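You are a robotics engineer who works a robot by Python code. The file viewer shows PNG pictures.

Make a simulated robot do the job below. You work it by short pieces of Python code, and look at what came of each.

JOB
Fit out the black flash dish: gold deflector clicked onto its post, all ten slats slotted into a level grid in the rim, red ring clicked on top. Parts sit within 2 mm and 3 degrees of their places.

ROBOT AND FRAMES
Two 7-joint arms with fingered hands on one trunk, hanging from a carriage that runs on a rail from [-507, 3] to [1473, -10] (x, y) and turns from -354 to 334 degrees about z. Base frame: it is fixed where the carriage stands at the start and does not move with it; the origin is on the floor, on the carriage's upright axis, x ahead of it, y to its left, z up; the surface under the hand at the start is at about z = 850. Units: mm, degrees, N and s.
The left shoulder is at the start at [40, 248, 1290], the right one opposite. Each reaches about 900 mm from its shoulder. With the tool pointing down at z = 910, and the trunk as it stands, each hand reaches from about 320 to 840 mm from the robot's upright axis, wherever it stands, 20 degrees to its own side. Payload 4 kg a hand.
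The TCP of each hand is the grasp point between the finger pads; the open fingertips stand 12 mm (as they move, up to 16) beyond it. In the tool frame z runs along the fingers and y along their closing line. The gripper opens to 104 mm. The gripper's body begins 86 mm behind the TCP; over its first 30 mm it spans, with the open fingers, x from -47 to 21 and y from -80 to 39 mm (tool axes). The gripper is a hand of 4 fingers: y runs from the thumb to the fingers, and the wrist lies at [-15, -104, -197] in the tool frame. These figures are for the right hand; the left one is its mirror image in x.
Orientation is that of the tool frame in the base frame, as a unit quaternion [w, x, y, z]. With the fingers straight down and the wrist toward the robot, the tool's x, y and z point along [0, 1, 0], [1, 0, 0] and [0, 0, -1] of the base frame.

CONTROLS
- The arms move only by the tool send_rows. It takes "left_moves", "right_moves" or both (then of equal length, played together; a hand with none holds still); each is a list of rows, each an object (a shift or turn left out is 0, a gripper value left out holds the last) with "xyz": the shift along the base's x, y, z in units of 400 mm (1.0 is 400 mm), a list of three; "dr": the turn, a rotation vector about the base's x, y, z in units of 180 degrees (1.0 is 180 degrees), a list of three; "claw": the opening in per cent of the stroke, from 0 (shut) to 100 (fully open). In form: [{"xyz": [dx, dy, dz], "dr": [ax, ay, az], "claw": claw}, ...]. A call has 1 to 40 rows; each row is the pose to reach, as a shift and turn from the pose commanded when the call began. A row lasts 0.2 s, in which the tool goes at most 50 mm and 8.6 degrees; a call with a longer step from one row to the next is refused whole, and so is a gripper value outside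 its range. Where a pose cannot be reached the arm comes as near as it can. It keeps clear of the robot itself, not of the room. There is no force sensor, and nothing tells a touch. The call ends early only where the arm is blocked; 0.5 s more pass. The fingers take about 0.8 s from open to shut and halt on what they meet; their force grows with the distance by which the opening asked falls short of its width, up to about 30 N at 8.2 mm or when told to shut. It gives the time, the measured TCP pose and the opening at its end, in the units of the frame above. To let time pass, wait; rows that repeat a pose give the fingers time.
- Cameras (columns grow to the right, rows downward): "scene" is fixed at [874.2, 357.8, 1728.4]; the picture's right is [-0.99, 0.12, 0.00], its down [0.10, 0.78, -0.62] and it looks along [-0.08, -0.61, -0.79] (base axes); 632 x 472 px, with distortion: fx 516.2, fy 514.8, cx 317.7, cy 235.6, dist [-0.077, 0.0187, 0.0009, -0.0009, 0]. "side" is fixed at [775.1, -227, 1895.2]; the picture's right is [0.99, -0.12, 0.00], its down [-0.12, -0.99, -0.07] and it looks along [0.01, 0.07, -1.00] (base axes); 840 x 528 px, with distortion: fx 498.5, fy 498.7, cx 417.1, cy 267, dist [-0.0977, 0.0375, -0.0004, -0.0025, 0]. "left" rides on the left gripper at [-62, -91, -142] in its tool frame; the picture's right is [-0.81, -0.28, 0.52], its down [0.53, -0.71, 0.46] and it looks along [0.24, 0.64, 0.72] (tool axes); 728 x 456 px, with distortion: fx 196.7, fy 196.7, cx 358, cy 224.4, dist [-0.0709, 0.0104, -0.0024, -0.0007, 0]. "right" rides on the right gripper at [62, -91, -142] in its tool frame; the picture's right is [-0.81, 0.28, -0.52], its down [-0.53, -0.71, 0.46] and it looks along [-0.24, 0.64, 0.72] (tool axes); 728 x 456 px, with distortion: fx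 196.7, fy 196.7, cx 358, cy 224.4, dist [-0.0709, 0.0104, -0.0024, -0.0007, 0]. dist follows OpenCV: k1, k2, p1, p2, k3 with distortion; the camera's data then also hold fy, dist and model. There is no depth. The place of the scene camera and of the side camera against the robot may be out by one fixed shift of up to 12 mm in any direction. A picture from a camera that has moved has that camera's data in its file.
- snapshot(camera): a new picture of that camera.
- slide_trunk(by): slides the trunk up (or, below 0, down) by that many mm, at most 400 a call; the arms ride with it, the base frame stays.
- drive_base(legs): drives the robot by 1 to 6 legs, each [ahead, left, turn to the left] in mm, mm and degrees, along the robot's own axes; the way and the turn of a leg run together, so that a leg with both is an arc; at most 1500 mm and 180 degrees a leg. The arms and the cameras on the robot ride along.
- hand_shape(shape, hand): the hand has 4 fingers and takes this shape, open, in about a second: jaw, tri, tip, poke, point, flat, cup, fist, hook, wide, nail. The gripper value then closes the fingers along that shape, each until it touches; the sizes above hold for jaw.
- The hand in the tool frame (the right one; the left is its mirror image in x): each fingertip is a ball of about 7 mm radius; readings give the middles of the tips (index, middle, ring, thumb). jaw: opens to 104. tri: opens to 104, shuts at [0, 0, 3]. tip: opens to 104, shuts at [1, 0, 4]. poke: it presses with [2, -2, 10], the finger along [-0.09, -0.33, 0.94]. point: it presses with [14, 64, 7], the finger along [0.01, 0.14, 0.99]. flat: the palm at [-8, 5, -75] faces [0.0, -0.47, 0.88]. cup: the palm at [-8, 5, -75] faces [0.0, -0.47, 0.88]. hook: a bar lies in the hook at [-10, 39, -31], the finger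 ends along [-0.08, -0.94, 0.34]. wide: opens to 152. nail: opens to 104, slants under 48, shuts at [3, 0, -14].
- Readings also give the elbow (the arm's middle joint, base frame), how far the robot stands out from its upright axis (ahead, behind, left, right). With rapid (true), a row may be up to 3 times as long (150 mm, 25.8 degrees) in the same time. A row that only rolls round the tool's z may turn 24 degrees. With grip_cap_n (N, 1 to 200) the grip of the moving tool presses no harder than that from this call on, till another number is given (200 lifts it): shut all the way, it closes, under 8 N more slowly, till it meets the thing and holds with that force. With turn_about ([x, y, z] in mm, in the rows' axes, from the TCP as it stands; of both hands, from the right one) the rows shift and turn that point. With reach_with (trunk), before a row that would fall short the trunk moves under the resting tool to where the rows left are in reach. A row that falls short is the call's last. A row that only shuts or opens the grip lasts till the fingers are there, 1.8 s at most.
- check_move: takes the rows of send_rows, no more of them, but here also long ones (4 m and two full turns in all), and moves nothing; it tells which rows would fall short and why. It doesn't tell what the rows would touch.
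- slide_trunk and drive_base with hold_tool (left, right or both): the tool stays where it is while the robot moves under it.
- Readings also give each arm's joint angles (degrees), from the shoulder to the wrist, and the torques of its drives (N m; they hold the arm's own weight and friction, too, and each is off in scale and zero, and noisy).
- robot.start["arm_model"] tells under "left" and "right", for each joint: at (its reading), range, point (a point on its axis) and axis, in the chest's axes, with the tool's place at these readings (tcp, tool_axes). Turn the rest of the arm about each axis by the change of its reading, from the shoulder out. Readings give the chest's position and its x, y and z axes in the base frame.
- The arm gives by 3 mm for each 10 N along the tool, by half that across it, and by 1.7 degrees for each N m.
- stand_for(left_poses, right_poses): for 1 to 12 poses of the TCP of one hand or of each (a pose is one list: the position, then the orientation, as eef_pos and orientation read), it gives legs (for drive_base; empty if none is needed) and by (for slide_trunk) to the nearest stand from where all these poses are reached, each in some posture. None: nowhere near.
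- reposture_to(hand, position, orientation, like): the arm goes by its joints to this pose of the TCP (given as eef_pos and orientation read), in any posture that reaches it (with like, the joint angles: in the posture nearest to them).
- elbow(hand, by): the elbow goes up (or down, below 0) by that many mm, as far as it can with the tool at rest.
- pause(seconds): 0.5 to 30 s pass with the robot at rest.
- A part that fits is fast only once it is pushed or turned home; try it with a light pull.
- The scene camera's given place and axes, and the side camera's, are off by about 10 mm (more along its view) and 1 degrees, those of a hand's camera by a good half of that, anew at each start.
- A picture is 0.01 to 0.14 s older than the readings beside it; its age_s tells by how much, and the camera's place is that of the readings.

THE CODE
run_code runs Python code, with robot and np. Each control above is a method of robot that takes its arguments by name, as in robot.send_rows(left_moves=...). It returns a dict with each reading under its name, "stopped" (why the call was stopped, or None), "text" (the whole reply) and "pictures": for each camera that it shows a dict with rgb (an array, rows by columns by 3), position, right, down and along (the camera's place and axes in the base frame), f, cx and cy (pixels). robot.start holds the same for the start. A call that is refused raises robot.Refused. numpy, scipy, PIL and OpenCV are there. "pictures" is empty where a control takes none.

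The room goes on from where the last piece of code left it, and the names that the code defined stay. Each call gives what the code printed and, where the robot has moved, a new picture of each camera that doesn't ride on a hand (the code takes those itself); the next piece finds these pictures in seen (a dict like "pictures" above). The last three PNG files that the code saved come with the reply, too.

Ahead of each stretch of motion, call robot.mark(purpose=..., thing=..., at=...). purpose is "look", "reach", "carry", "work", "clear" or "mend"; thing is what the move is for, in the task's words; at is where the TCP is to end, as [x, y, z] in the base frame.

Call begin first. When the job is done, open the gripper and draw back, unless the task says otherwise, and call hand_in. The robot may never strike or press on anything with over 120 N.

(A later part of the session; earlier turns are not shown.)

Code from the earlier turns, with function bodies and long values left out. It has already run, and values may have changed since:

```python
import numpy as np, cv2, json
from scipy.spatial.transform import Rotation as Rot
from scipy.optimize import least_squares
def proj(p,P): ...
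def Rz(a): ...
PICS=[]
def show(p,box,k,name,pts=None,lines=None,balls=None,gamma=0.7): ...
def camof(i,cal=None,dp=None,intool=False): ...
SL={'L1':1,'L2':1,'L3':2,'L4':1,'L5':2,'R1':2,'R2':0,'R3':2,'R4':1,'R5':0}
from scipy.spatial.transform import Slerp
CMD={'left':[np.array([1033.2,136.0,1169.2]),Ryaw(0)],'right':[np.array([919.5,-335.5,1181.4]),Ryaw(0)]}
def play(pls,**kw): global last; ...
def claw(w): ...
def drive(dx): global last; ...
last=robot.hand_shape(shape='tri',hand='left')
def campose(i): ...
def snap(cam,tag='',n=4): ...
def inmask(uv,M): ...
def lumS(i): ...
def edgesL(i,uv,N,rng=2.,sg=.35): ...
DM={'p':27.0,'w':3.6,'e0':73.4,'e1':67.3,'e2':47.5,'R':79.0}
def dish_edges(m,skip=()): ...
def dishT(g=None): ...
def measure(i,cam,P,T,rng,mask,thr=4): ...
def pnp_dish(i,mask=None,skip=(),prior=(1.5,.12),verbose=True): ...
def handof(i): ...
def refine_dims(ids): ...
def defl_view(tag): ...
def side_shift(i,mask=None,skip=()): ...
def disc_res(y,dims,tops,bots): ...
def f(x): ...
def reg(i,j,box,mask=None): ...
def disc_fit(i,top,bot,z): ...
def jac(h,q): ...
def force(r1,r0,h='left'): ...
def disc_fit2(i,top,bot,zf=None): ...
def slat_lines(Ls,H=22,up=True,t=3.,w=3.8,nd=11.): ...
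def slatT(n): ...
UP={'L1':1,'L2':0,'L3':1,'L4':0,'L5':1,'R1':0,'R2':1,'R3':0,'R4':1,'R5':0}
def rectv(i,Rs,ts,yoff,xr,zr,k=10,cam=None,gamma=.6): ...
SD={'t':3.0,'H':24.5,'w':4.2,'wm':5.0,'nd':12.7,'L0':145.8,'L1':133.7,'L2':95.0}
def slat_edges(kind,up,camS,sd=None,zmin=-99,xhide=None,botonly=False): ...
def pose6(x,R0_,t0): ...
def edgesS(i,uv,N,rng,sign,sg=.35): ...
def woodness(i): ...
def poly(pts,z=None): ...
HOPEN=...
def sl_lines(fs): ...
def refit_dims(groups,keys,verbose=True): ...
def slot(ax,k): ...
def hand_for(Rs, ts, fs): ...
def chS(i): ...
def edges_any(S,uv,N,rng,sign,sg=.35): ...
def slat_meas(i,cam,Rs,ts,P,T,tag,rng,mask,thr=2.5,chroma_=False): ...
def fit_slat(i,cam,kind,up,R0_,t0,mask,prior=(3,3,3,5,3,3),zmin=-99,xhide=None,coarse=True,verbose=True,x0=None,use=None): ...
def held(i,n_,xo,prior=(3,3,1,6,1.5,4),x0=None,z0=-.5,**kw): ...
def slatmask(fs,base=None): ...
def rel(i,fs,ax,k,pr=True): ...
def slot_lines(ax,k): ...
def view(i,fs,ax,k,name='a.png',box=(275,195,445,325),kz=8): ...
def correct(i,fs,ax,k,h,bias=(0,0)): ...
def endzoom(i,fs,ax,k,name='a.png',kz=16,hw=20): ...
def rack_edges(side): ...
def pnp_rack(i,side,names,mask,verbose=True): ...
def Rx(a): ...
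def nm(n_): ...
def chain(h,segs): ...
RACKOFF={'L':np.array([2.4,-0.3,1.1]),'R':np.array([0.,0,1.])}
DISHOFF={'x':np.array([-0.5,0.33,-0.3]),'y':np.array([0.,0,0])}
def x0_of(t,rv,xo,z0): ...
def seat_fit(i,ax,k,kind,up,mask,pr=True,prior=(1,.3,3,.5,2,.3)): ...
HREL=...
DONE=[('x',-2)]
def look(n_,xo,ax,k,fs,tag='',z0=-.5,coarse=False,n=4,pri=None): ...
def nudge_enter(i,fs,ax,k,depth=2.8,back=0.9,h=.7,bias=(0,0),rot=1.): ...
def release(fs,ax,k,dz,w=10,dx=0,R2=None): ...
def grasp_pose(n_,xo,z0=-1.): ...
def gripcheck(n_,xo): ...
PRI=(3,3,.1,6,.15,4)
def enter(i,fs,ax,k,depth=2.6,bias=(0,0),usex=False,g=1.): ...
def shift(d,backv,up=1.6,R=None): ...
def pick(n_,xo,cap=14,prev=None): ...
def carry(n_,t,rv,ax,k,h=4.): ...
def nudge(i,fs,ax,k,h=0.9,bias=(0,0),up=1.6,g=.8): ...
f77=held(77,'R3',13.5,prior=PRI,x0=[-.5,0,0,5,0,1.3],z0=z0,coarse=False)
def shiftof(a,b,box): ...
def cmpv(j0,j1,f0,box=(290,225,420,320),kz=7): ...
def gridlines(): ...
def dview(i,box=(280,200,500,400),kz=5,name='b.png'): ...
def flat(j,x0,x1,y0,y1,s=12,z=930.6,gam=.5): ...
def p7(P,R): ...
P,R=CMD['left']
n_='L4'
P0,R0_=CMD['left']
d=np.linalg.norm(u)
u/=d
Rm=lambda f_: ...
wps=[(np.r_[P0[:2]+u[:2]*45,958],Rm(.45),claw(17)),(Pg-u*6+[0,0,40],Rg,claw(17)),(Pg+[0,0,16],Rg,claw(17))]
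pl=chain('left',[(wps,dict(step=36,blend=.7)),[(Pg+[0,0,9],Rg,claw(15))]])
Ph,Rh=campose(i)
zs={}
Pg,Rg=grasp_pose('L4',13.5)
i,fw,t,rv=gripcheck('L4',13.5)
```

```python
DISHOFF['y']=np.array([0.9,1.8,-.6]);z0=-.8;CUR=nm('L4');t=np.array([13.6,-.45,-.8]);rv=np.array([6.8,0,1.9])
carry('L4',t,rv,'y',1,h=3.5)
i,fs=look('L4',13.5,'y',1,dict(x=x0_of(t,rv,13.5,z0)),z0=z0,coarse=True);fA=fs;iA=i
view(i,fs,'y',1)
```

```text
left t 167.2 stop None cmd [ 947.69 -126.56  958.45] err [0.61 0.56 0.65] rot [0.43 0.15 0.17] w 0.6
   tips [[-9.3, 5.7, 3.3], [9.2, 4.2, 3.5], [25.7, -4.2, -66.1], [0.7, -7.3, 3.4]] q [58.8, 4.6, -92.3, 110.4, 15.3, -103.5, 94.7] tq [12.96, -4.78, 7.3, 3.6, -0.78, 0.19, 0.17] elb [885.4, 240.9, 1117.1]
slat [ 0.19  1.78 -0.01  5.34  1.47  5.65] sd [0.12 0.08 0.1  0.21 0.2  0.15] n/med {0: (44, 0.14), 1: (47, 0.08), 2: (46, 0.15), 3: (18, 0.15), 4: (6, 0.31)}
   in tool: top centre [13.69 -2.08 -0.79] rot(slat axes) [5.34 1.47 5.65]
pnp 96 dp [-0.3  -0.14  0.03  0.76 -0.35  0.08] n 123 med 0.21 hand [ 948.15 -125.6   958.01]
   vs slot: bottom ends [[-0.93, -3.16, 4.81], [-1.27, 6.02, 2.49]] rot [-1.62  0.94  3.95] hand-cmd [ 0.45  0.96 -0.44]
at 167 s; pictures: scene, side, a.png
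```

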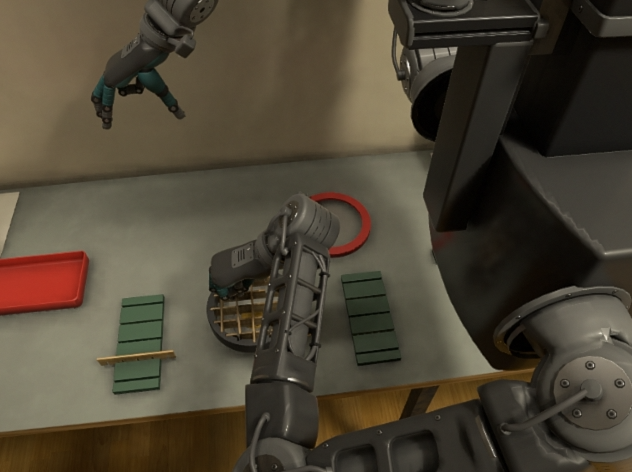

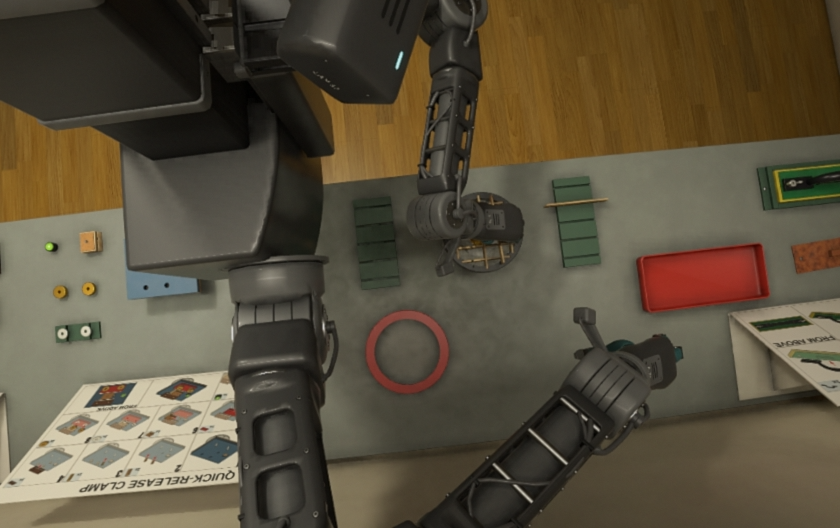

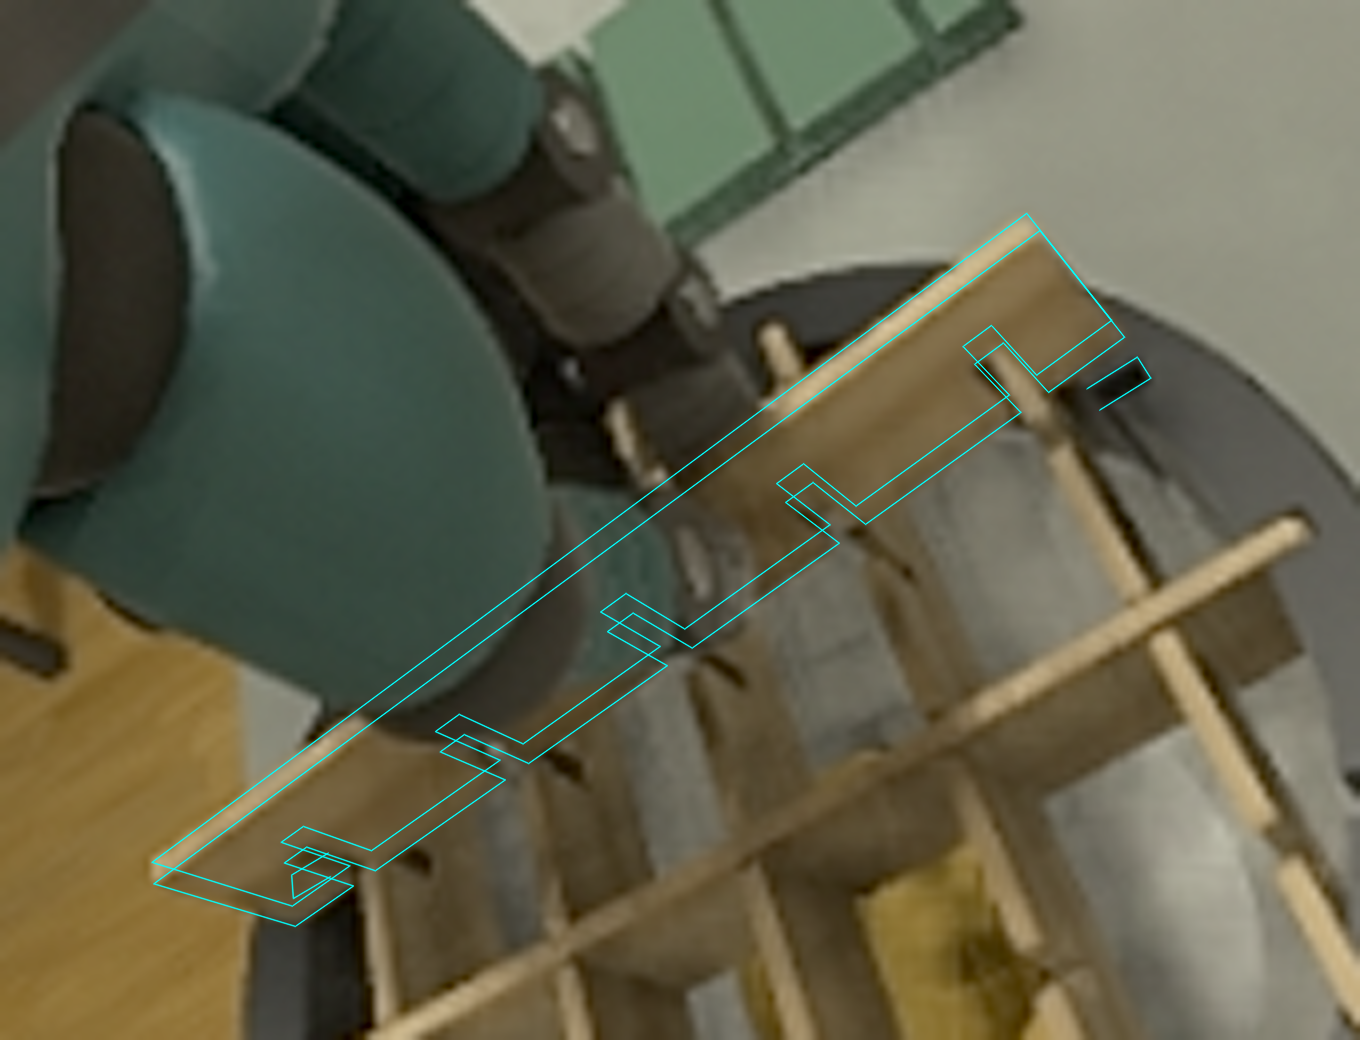

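```python
def grid_edges(done,zt=0.,hw=1.5):
    P=[];T=[];ID=[]
    for n_,(ax,k) in enumerate(done):
        Rs,ts=slot(ax,k);h_=SD['L%d'%abs(k)]/2
        for x in np.arange(-h_+2,h_-1.9,2.):
            if min(abs(x-m*DM['p']) for m in range(-2,3))<5: continue
            for s_ in(1,-1): P.append(Rs@[x,s_*hw,zt]+ts);T.append(Rs[:,0]);ID.append((n_,s_))
    return np.array(P),np.array(T),np.array(ID)
def pnp2(i,mask,skip,done=None,prior=(1.5,.2),verbose=True,zt=0.,store=True):
    done=DONE if done is None else done
    Rd,td=dishT();P,T,tag=dish_edges(DM,skip);P=P@Rd.T+td;T=T@Rd.T;Pg,Tg,ID=grid_edges(done,zt);n0=len(P)
    P=np.vstack([P,Pg]);T=np.vstack([T,Tg]);dp=np.array(PICS[i]['dp'],float)
    for rng in(1.2,1.0,1.0):
        N,m,ok=measure(i,camof(i,dp=dp),P,T,rng,mask)
        # top faces: use both edges together (their mean is free of blur bias)
        g=np.arange(n0,len(P),2);both=ok[g]&ok[g+1];ok[g]=both;ok[g+1]=both;g=g[both];d_=np.where(ok[:n0])[0]
        def f(x):
            r=(proj(camof(i,dp=x),P)*N).sum(1)-m;s=np.sign((N[g]*N[g+1]).sum(1))
            return np.r_[r[d_]/.4,(r[g]+s*r[g+1])/2/.4,x[:3]/prior[0],x[3:]/prior[1]]
        r=least_squares(f,dp,loss='soft_l1');dp=r.x
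    old=PICS[i]['dp'];PICS[i]['dp']=dp;h=handof(i)[0];sd=np.sqrt(np.diag(np.linalg.inv(r.jac.T@r.jac)))
    if verbose: print('pnp2',i,'dp',dp,'was',np.array(old).round(2),'n',len(d_),len(g),'med',round(np.median(np.abs(r.fun[:len(d_)]))*.4,2),round(np.median(np.abs(r.fun[len(d_):-6]))*.4,2),'hand',h,'sd',sd.round(2))
    if not store: PICS[i]['dp']=old
    return dp
for zt in(0,-.5):
    print('zt',zt)
    pnp2(93,HOPEN,DONE,zt=zt,store=False)
    pnp2(96,slatmask(fs),DONE+[('y',1)],zt=zt,store=False)
    pnp2(77,slatmask(f77),DONE[:6]+[('y',2)],DONE[:6],zt=zt,store=False)
    for j in(88,89,90): pnp2(j,slatmask(held(j,'R1',13.5,prior=PRI,x0=[-.4,-.5,0,10,0,-1.5],z0=-1,coarse=False,verbose=False)),DONE,DONE[:7],zt=zt,store=False)
```

```text
zt 0
pnp2 93 dp [ 0.13  1.66  0.5   0.1   0.12 -0.06] was [ 0.02  1.93  0.56 -0.    0.04 -0.01] n 125 210 med 0.16 0.1 hand [1017.71 -123.91  969.31] sd [0.07 0.07 0.14 0.08 0.09 0.03]
pnp2 96 dp [-0.73  0.22  1.15 -0.04 -0.3  -0.26] was [-0.3  -0.14  0.03  0.76 -0.35  0.08] n 122 207 med 0.3 0.13 hand [ 947.72 -125.24  959.12] sd [0.07 0.06 0.13 0.08 0.12 0.05]
pnp2 77 dp [ 0.78  1.84  0.46  0.15  0.13 -0.08] was [ 0.66  2.12  0.56  0.03 -0.06 -0.01] n 157 214 med 0.19 0.11 hand [ 975.36 -124.15  957.8 ] sd [0.07 0.06 0.13 0.07 0.09 0.04]
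   in tool: top centre [13.06 -0.   -1.07] rot(slat axes) [ 9.98 -0.72 -1.4 ]
pnp2 88 dp [ 1.14  1.41 -1.    0.06 -0.14 -0.17] was [ 1.25  1.33 -1.52  0.02 -0.27 -0.08] n 108 104 med 0.22 0.1 hand [ 867.25 -123.72  956.3 ] sd [0.17 0.14 0.22 0.14 0.1  0.09]
   in tool: top centre [13.14  0.09 -1.06] rot(slat axes) [ 9.03 -0.96 -1.74]
pnp2 89 dp [ 0.61  0.53 -0.48 -0.07 -0.1  -0.21] was [ 0.83  0.55 -0.97 -0.1  -0.21 -0.1 ] n 114 102 med 0.25 0.11 hand [ 867.06 -123.56  953.33] sd [0.16 0.14 0.23 0.13 0.09 0.09]
   in tool: top centre [13.4  -0.09 -1.05] rot(slat axes) [ 7.37 -0.67 -1.15]
pnp2 90 dp [ 1.79  1.25  0.24 -0.16 -0.15 -0.28] was [ 1.91  1.56  0.02 -0.26 -0.17 -0.36] n 118 100 med 0.3 0.1 hand [ 868.49 -123.14  950.94] sd [0.16 0.13 0.22 0.14 0.1  0.09]
zt -0.5
pnp2 93 dp [ 0.04  1.52  0.32  0.22 -0.   -0.07] was [ 0.02  1.93  0.56 -0.    0.04 -0.01] n 125 210 med 0.17 0.09 hand [1017.63 -124.06  969.13] sd [0.07 0.07 0.14 0.08 0.09 0.03]
pnp2 96 dp [-0.73  0.19  0.79  0.06 -0.34 -0.22] was [-0.3  -0.14  0.03  0.76 -0.35  0.08] n 123 207 med 0.23 0.11 hand [ 947.72 -125.28  958.76] sd [0.06 0.06 0.12 0.08 0.11 0.04]
pnp2 77 dp [ 0.77  1.75  0.18  0.25  0.13 -0.05] was [ 0.66  2.12  0.56  0.03 -0.06 -0.01] n 157 214 med 0.21 0.13 hand [ 975.34 -124.24  957.52] sd [0.07 0.06 0.14 0.07 0.09 0.03]
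   in tool: top centre [13.06 -0.   -1.07] rot(slat axes) [ 9.98 -0.72 -1.4 ]
pnp2 88 dp [ 1.11  1.38 -1.23  0.01 -0.13 -0.17] was [ 1.25  1.33 -1.52  0.02 -0.27 -0.08] n 107 105 med 0.18 0.13 hand [ 867.22 -123.75  956.08] sd [0.16 0.14 0.22 0.13 0.1  0.08]
   in tool: top centre [13.14  0.09 -1.06] rot(slat axes) [ 9.03 -0.96 -1.74]
pnp2 89 dp [ 0.65  0.47 -0.67 -0.08 -0.05 -0.21] was [ 0.83  0.55 -0.97 -0.1  -0.21 -0.1 ] n 116 103 med 0.2 0.12 hand [ 867.1  -123.61  953.14] sd [0.15 0.14 0.22 0.13 0.09 0.09]
   in tool: top centre [13.4  -0.09 -1.05] rot(slat axes) [ 7.37 -0.67 -1.15]
pnp2 90 dp [ 1.72  1.17  0.01 -0.16 -0.17 -0.28] was [ 1.91  1.56  0.02 -0.26 -0.17 -0.36] n 118 102 med 0.27 0.13 hand [ 868.42 -123.22  950.71] sd [0.15 0.13 0.22 0.14 0.09 0.09]
at 167 s; pictures: none, as the robot has not moved
```

```python
def look(n_,xo,ax,k,fs,tag='',z0=-.5,coarse=False,n=4,pri=None):
    i=snap('left',tag,n=n);fs=held(i,n_,xo,prior=pri or PRI,x0=None if fs is None else fs['x'],coarse=coarse,z0=z0);mk=slatmask(fs)
    pnp_dish(i,mask=mk,skip=DONE+[(ax,k)],verbose=False);pnp2(i,mk,DONE+[(ax,k)],zt=-.4);rel(i,fs,ax,k);return i,fs
pnp2(96,slatmask(fs),DONE+[('y',1)],zt=-.4);rel(96,fs,'y',1)
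for pri in((3,3,3,6,5,6),(3,3,.1,6,5,6),(3,3,.1,6,.02,6)): f_=held(96,'L4',13.5,prior=pri,x0=fs['x'],z0=z0,coarse=False)
nudge(96,fs,'y',1,h=1.6,g=.93)
i,fs=look('L4',13.5,'y',1,fs,z0=z0,pri=(3,3,.1,6,1,6));fA=fs;iA=i;free=last
def flat(j,x0,x1,y0,y1,s=12,z=930.6,gam=.5,ks=(-1,1)):
    xs=np.arange(x0,x1,1/s);ys=np.arange(y1,y0,-1/s);X,Y=np.meshgrid(xs,ys);uv=proj(camof(j),np.c_[X.ravel(),Y.ravel(),np.full(X.size,z)]).reshape(*X.shape,2).astype(np.float32)
    a=cv2.remap(np.asarray(camof(j)['rgb']).astype(np.float32),uv[...,0],uv[...,1],cv2.INTER_CUBIC);a=(np.clip(a/255,0,1)**gam*255).astype(np.uint8).copy()
    f=lambda L:np.c_[(L[:,0]-x0)*s,(y1-L[:,1])*s]
    for L in gridlines()+sum([slot_lines('y',k) for k in ks],[]): cv2.polylines(a,[(f(np.array(L))*16).round().astype(np.int32)],False,(0,255,255),1,cv2.LINE_AA,4)
    return a
view(i,fs,'y',1);endzoom(i,fs,'y',1,name='b.png')
```

```text
pnp2 96 dp [-0.73  0.19  0.86  0.04 -0.34 -0.23] was [-0.3  -0.14  0.03  0.76 -0.35  0.08] n 123 207 med 0.26 0.11 hand [ 947.72 -125.27  958.83] sd [0.06 0.06 0.12 0.08 0.11 0.04]
   vs slot: bottom ends [[-0.9, -2.43, 6.31], [-1.23, 6.03, 2.33]] rot [-1.58  1.66  3.65] hand-cmd [0.02 1.29 0.39]
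slat [0.25 3.04 1.77 4.7  2.84 4.64] sd [0.11 0.47 0.66 0.32 0.46 0.34] n/med {0: (44, 0.1), 1: (47, 0.06), 2: (44, 0.12), 3: (18, 0.14), 4: (6, 0.13)}
   in tool: top centre [13.75 -3.34 -2.57] rot(slat axes) [4.7  2.84 4.64]
slat [0.34 1.84 0.03 5.35 1.76 5.44] sd [0.12 0.09 0.11 0.21 0.19 0.14] n/med {0: (44, 0.11), 1: (47, 0.07), 2: (45, 0.13), 3: (18, 0.2), 4: (6, 0.25)}
   in tool: top centre [13.84 -2.14 -0.83] rot(slat axes) [5.35 1.76 5.44]
slat [-0.2   1.08 -0.94  5.64  0.01  6.71] sd [0.14 0.18 0.27 0.25 0.02 0.05] n/med {0: (44, 0.15), 1: (47, 0.09), 2: (44, 0.21), 3: (18, 0.3), 4: (6, 0.41)}
   in tool: top centre [13.3  -1.38  0.14] rot(slat axes) [5.64 0.01 6.71]
nudge [ 1.61  0.36 -3.1 ] [ 1.55  1.46 -3.39]
left t 168.5 stop None cmd [ 949.31 -126.2   955.35] err [ 0.39 -0.2  -1.05] rot [0.33 0.02 0.15] w 0.8
   tips [[-9.3, 5.7, 3.3], [9.2, 4.2, 3.5], [25.7, -4.2, -66.1], [0.2, -8.0, 2.9]] q [59.9, 5.3, -92.8, 109.9, 17.7, -100.8, 92.1] tq [13.07, -4.73, 7.56, 3.42, -0.79, 0.15, 0.19] elb [890.2, 243.5, 1124.8]
slat [ 0.42  1.93 -0.01  5.52  1.4   5.91] sd [0.11 0.08 0.1  0.21 0.19 0.14] n/med {0: (45, 0.14), 1: (46, 0.07), 2: (44, 0.08), 3: (18, 0.16), 4: (6, 0.06)}
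   in tool: top centre [13.92 -2.23 -0.79] rot(slat axes) [5.52 1.4  5.91]
pnp2 97 dp [ 1.12  0.93  0.09 -0.04 -0.26 -0.15] was [ 1.6   0.6  -0.71  0.68 -0.24  0.13] n 127 220 med 0.23 0.11 hand [ 949.74 -124.85  954.84] sd [0.06 0.06 0.11 0.07 0.11 0.04]
   vs slot: bottom ends [[0.29, -1.02, 0.84], [0.28, 0.64, 0.52]] rot [0.01 0.14 0.71] hand-cmd [ 0.43  1.35 -0.5 ]
at 168 s; pictures: scene, side, a.png, b.png
```

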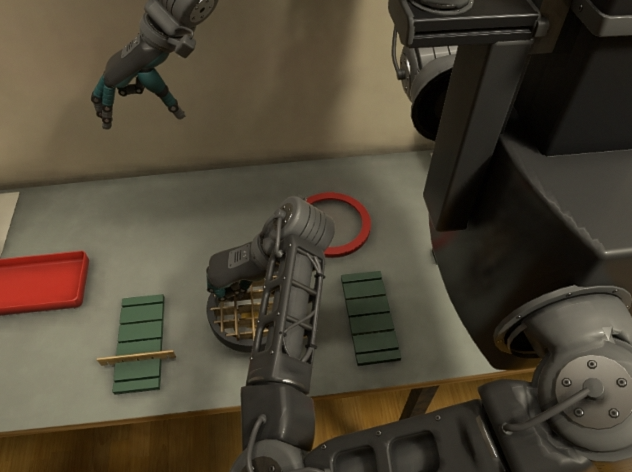

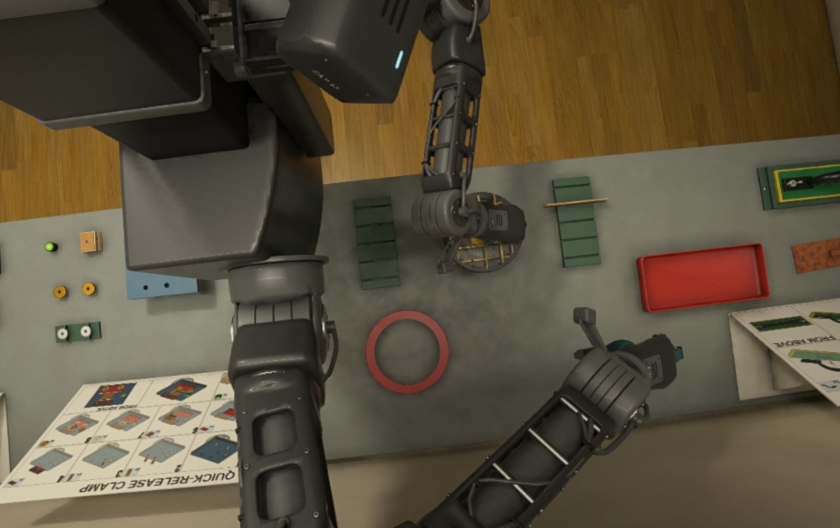

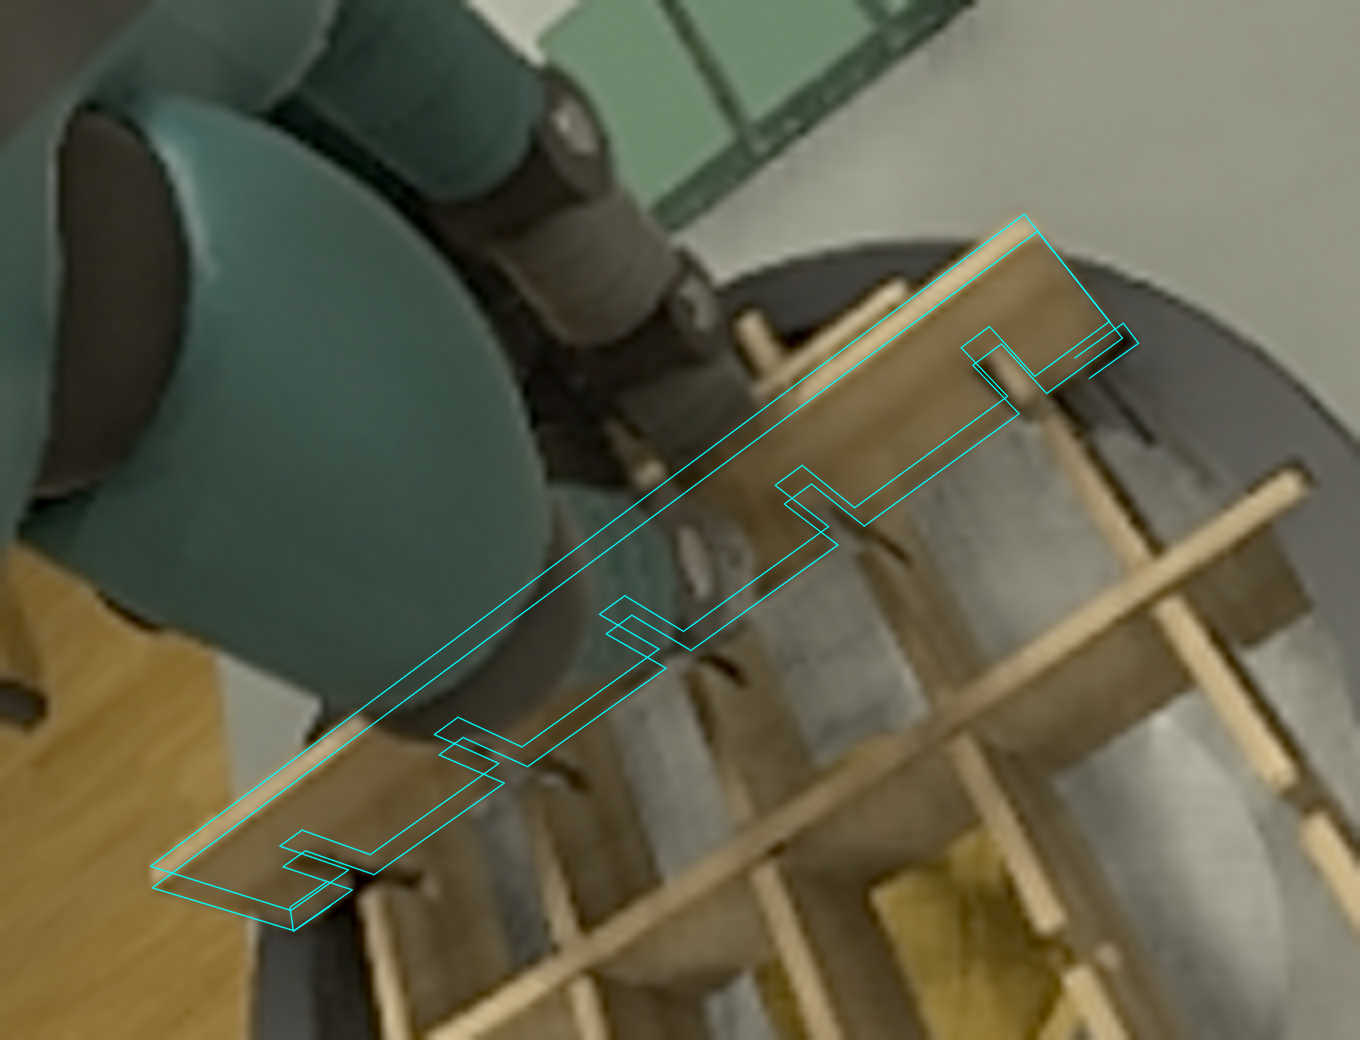

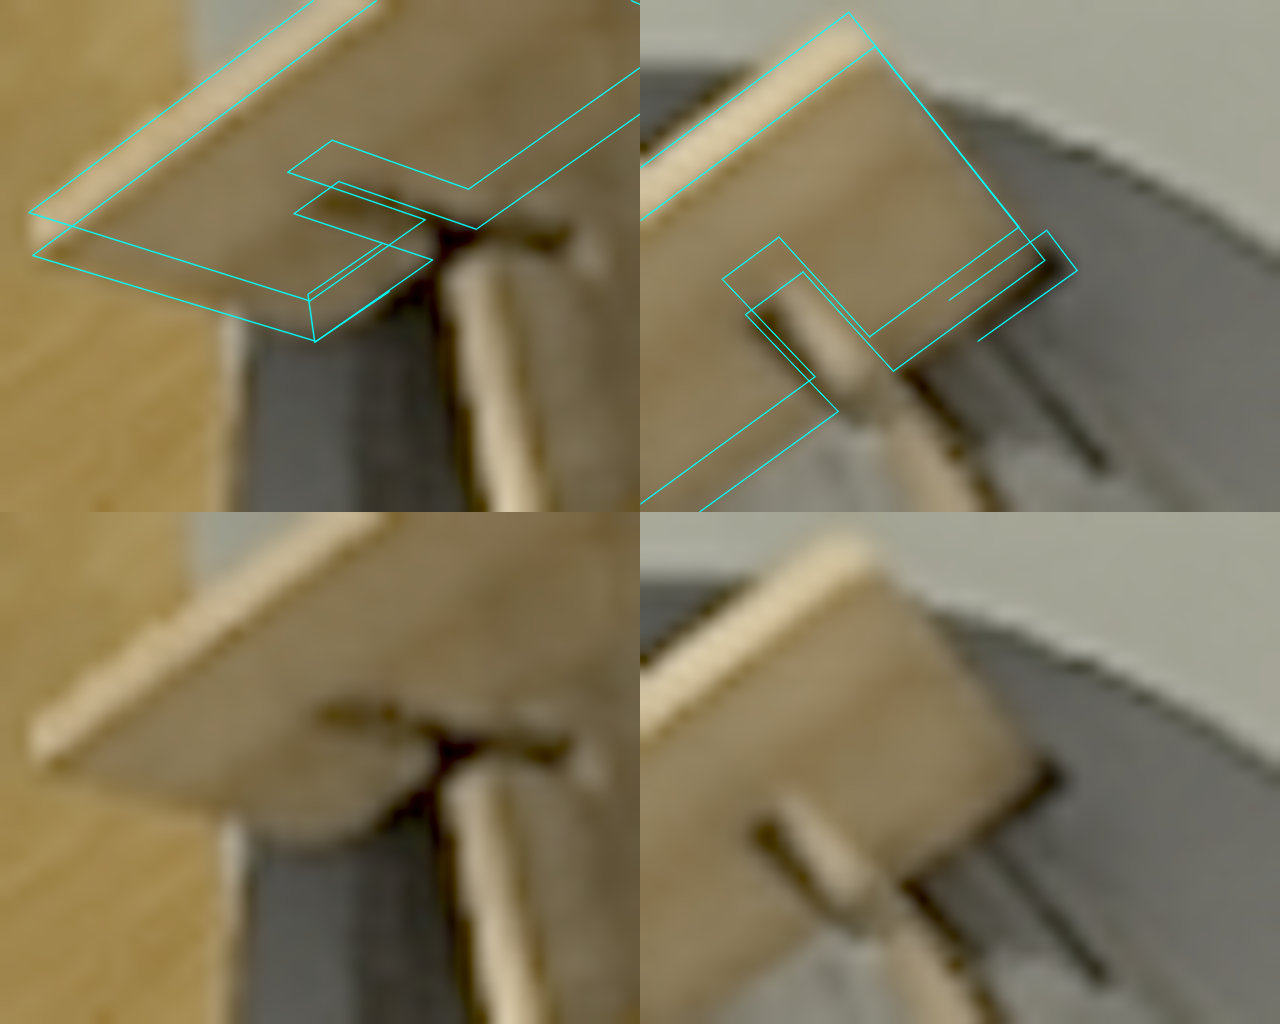

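```python
def enter(i,fs,ax,k,depth=2.6,bias=(0,0),usex=False,g=1.,up=1.5):
    Rr,tr=rel(i,fs,ax,k,False);Rs,ts=slot(ax,k);b=Rr@[0,0,-SD['H']]+tr;P,R=CMD['left'];yaw=np.degrees(Rot.from_matrix(Rr).as_rotvec())[2]*g
    robot.mark(purpose='work',thing=CUR,at=[float(v) for v in P-[0,0,b[2]+12]])
    Ph,Rh=handof(i);ctr=Rs@b+ts;Rq=Rz(-yaw);P1=P+(Rq@(Ph-ctr)+ctr-Ph)+Rs@[(bias[0]-b[0])*usex,bias[1]-b[1],0];R1=Rq@R;h=b[2];print('enter shift',P1-P,'yaw',-yaw)
    z_=max(0,up-h);pl=[(P1+[0,0,z_],R1,None)]+[(P1+[0,0,z_-(z_+h+depth)*f_],R1,None) for f_ in(.2,.5,.78,1)]
    play({'left':pl});print('force',force(last,free))
enter(i,fs,'y',1,g=1.0,depth=1.8,usex=True)
i,fs=look('L4',13.5,'y',1,fs,z0=z0,pri=(3,3,.1,6,5,6))
cmpv(iA,i,fA,(280,210,440,330),6);endzoom(i,fs,'y',1)
```

```text
enter shift [-0.36 -0.3   0.  ] yaw -0.7101897710980345
left t 169.7 stop None cmd [ 948.94 -126.49  952.86] err [ 0.06  0.19 -3.16] rot [ 0.27 -0.06  0.29] w 0.9
   tips [[-9.3, 5.7, 3.3], [9.9, 3.8, 2.8], [25.7, -4.2, -66.1], [0.2, -8.0, 2.9]] q [59.8, 5.5, -93.0, 110.1, 17.5, -100.1, 91.7] tq [13.06, -4.05, 7.23, 3.49, -0.8, 0.17, 0.22] elb [888.0, 243.2, 1123.0]
force [ 0.34 -0.06 -0.59]
slat [0.68 2.08 0.02 4.88 1.69 6.21] sd [0.11 0.09 0.1  0.21 0.19 0.14] n/med {0: (44, 0.08), 1: (46, 0.05), 2: (48, 0.13), 3: (18, 0.11), 4: (6, 0.08)}
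   in tool: top centre [14.18 -2.38 -0.82] rot(slat axes) [4.88 1.69 6.21]
pnp2 98 dp [-0.36  2.56  0.17 -0.01 -0.3  -0.16] was [ 0.11  2.23 -0.57  0.7  -0.3   0.15] n 128 204 med 0.26 0.1 hand [ 948.63 -124.98  952.37] sd [0.05 0.06 0.1  0.07 0.11 0.04]
   vs slot: bottom ends [[0.31, 0.3, -1.22], [0.31, 0.87, -2.31]] rot [-0.64  0.46  0.25] hand-cmd [-0.31  1.52 -0.49]
at 170 s; pictures: scene, side, b.png, a.png
```

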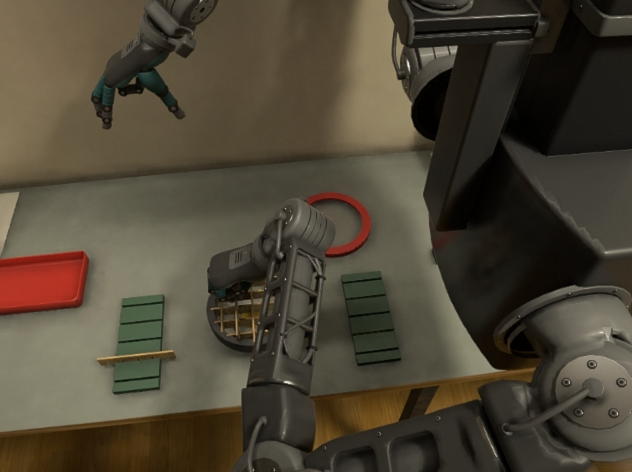

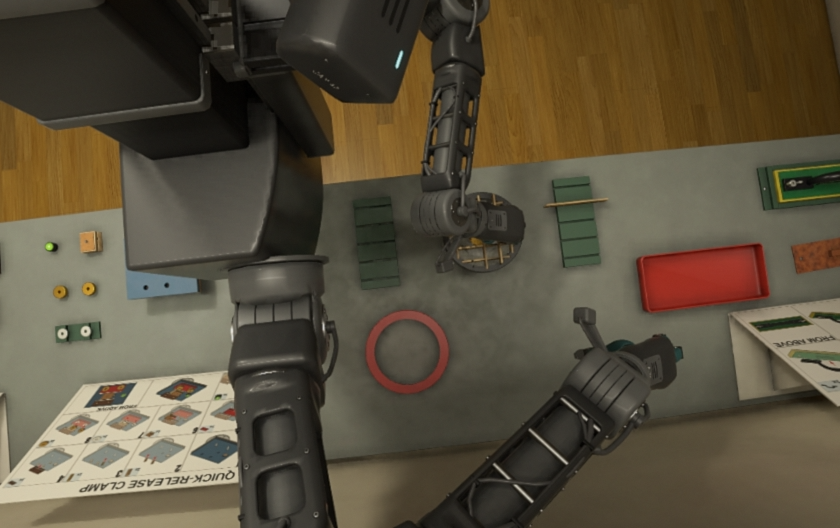

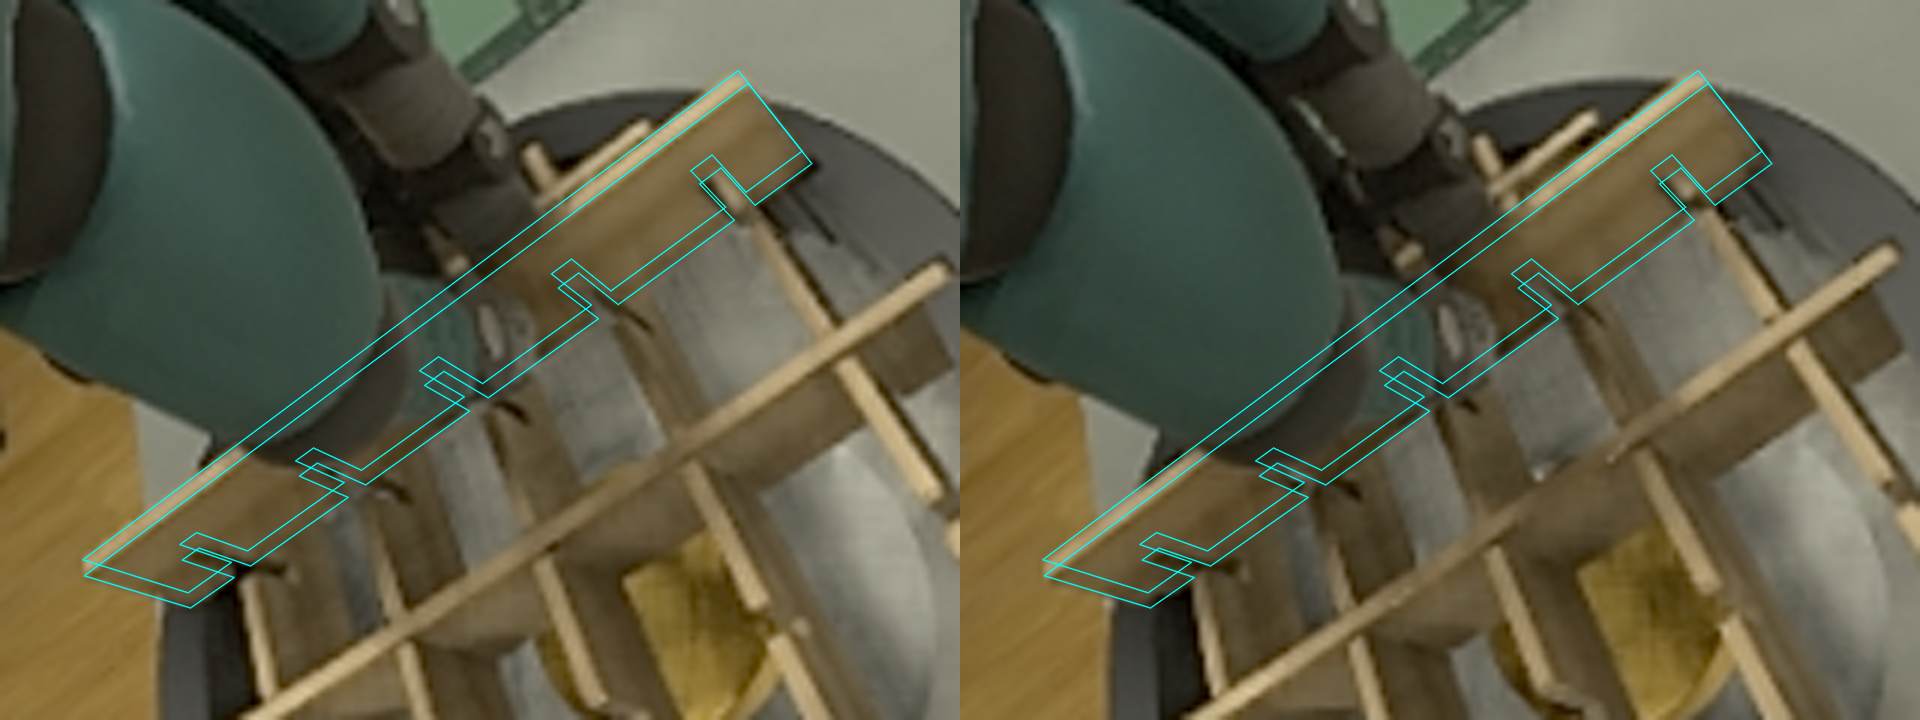

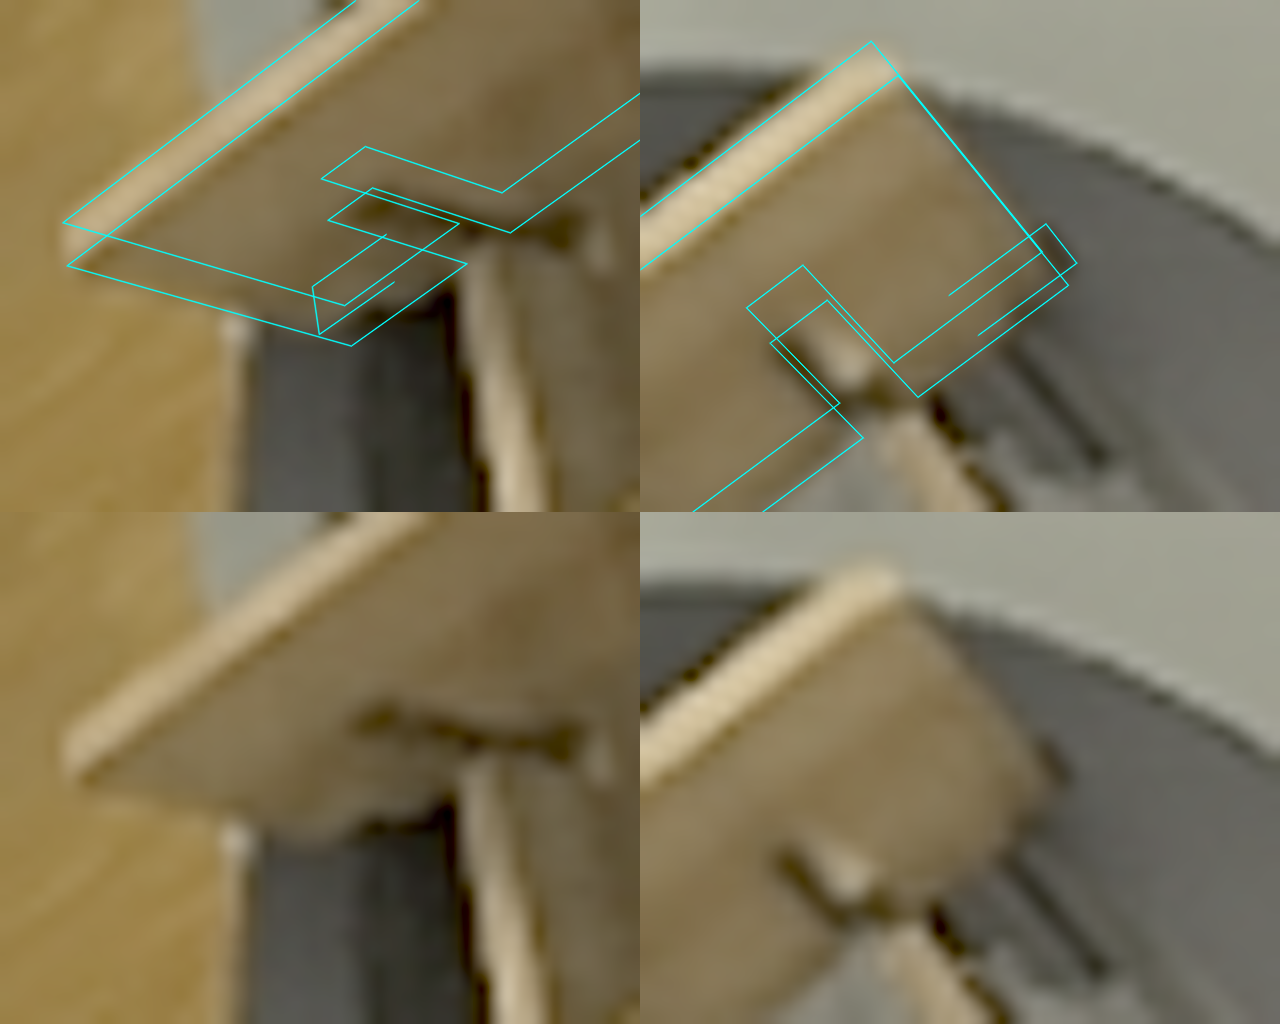

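```python
P,R=CMD['left']
play({'left':[(P+[.2,0,-1.2],R,None),(P+[.35,0,-3.2],R,None)]});print(force(last,free))
i,fs=look('L4',13.5,'y',1,fs,z0=z0,pri=(3,3,.1,6,5,6))
cmpv(iA,i,fA,(280,210,440,330),6);endzoom(i,fs,'y',1)
```

```text
left t 170.4 stop None cmd [ 949.29 -126.49  949.66] err [-0.39  0.59 -0.56] rot [ 0.27 -0.06  0.29] w 0.9
   tips [[-9.3, 5.7, 3.3], [9.9, 3.8, 2.8], [25.7, -4.2, -66.1], [0.2, -8.0, 2.9]] q [59.6, 5.5, -93.2, 109.9, 17.3, -99.9, 91.8] tq [12.84, -4.23, 7.23, 3.44, -0.8, 0.23, 0.21] elb [889.7, 245.4, 1121.9]
[ 0.36 -0.35 -0.83]
slat [0.71 2.11 0.02 5.04 1.73 6.24] sd [0.1  0.09 0.1  0.21 0.19 0.14] n/med {0: (44, 0.08), 1: (46, 0.06), 2: (47, 0.14), 3: (17, 0.07), 4: (6, 0.08)}
   in tool: top centre [14.21 -2.41 -0.82] rot(slat axes) [5.04 1.73 6.24]
pnp2 99 dp [ 0.89  0.77 -0.05 -0.03 -0.2  -0.2 ] was [ 1.39  0.45 -0.79  0.69 -0.17  0.12] n 128 207 med 0.27 0.1 hand [ 948.7  -125.01  950.13] sd [0.05 0.06 0.1  0.07 0.1  0.04]
   vs slot: bottom ends [[0.29, 0.31, -3.42], [0.29, 0.97, -4.59]] rot [-0.41  0.5   0.29] hand-cmd [-0.6   1.49  0.47]
at 170 s; pictures: scene, side, b.png, a.png
```

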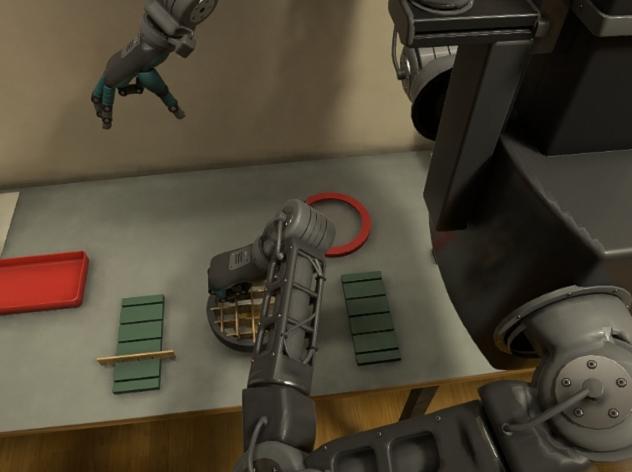

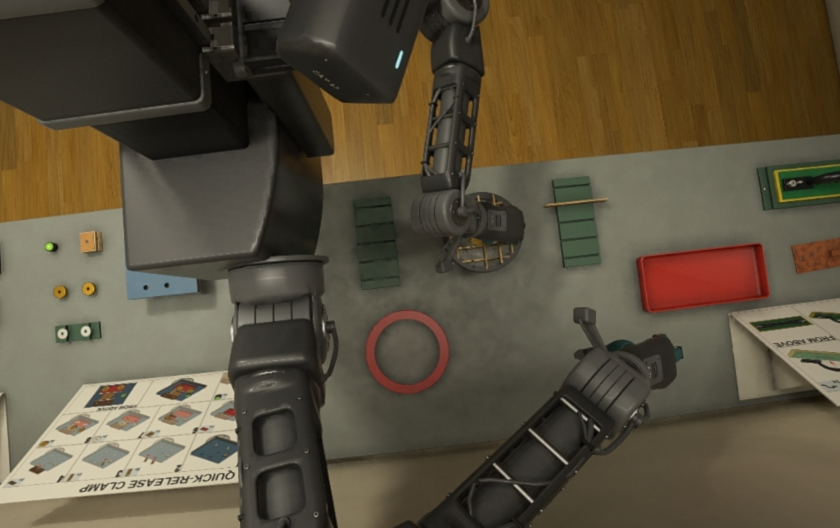

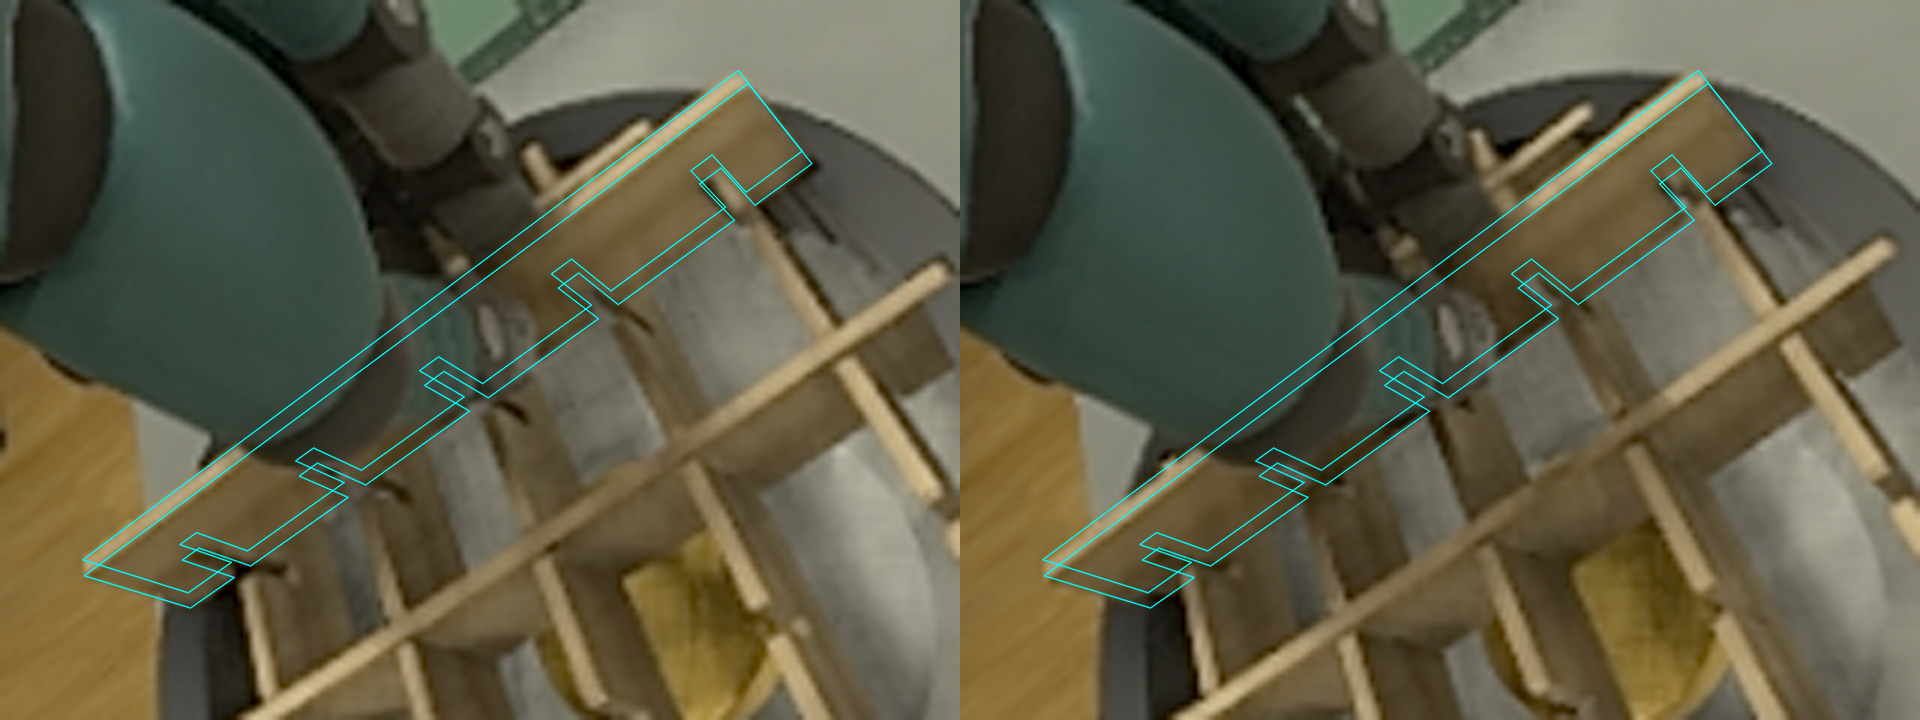

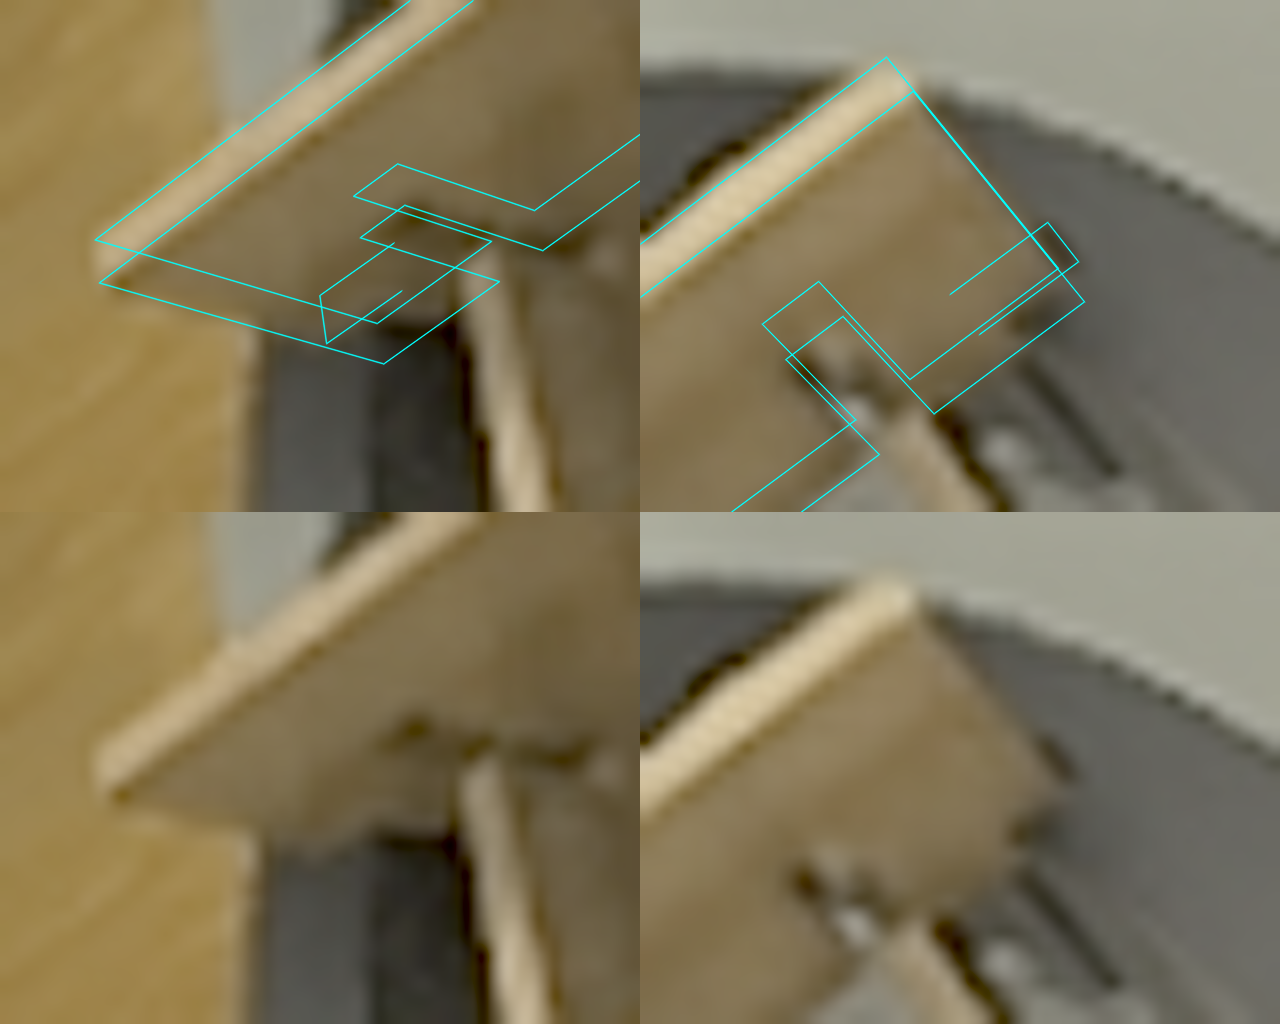

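```python
i=release(fs,'y',1,7.0,w=9)
```

```text
left t 172.1 stop None cmd [ 949.29 -126.49  942.66] err [ 0.31  1.89 -1.16] rot [ 0.27 -0.06  0.29] w 10.0
   tips [[-9.7, 11.6, 2.7], [9.4, 11.4, 3.5], [25.2, -7.4, -55.9], [-0.2, -12.0, 3.1]] q [59.1, 5.8, -93.7, 109.5, 16.6, -99.2, 92.0] tq [13.66, -4.8, 7.45, 3.71, -0.74, 0.16, 0.19] elb [890.4, 247.6, 1121.8]
force [-0.47  0.15  0.62]
pnp 100 dp [ 0.36 -0.03  0.82  0.6  -0.17  0.12] n 139 med 0.23 hand [ 949.77 -124.16  942.44]
   seated y 1 x [-0.67  0.01 -0.28  0.06 -0.47  0.03] n 104
at 172 s; pictures: scene, side, a.png
```

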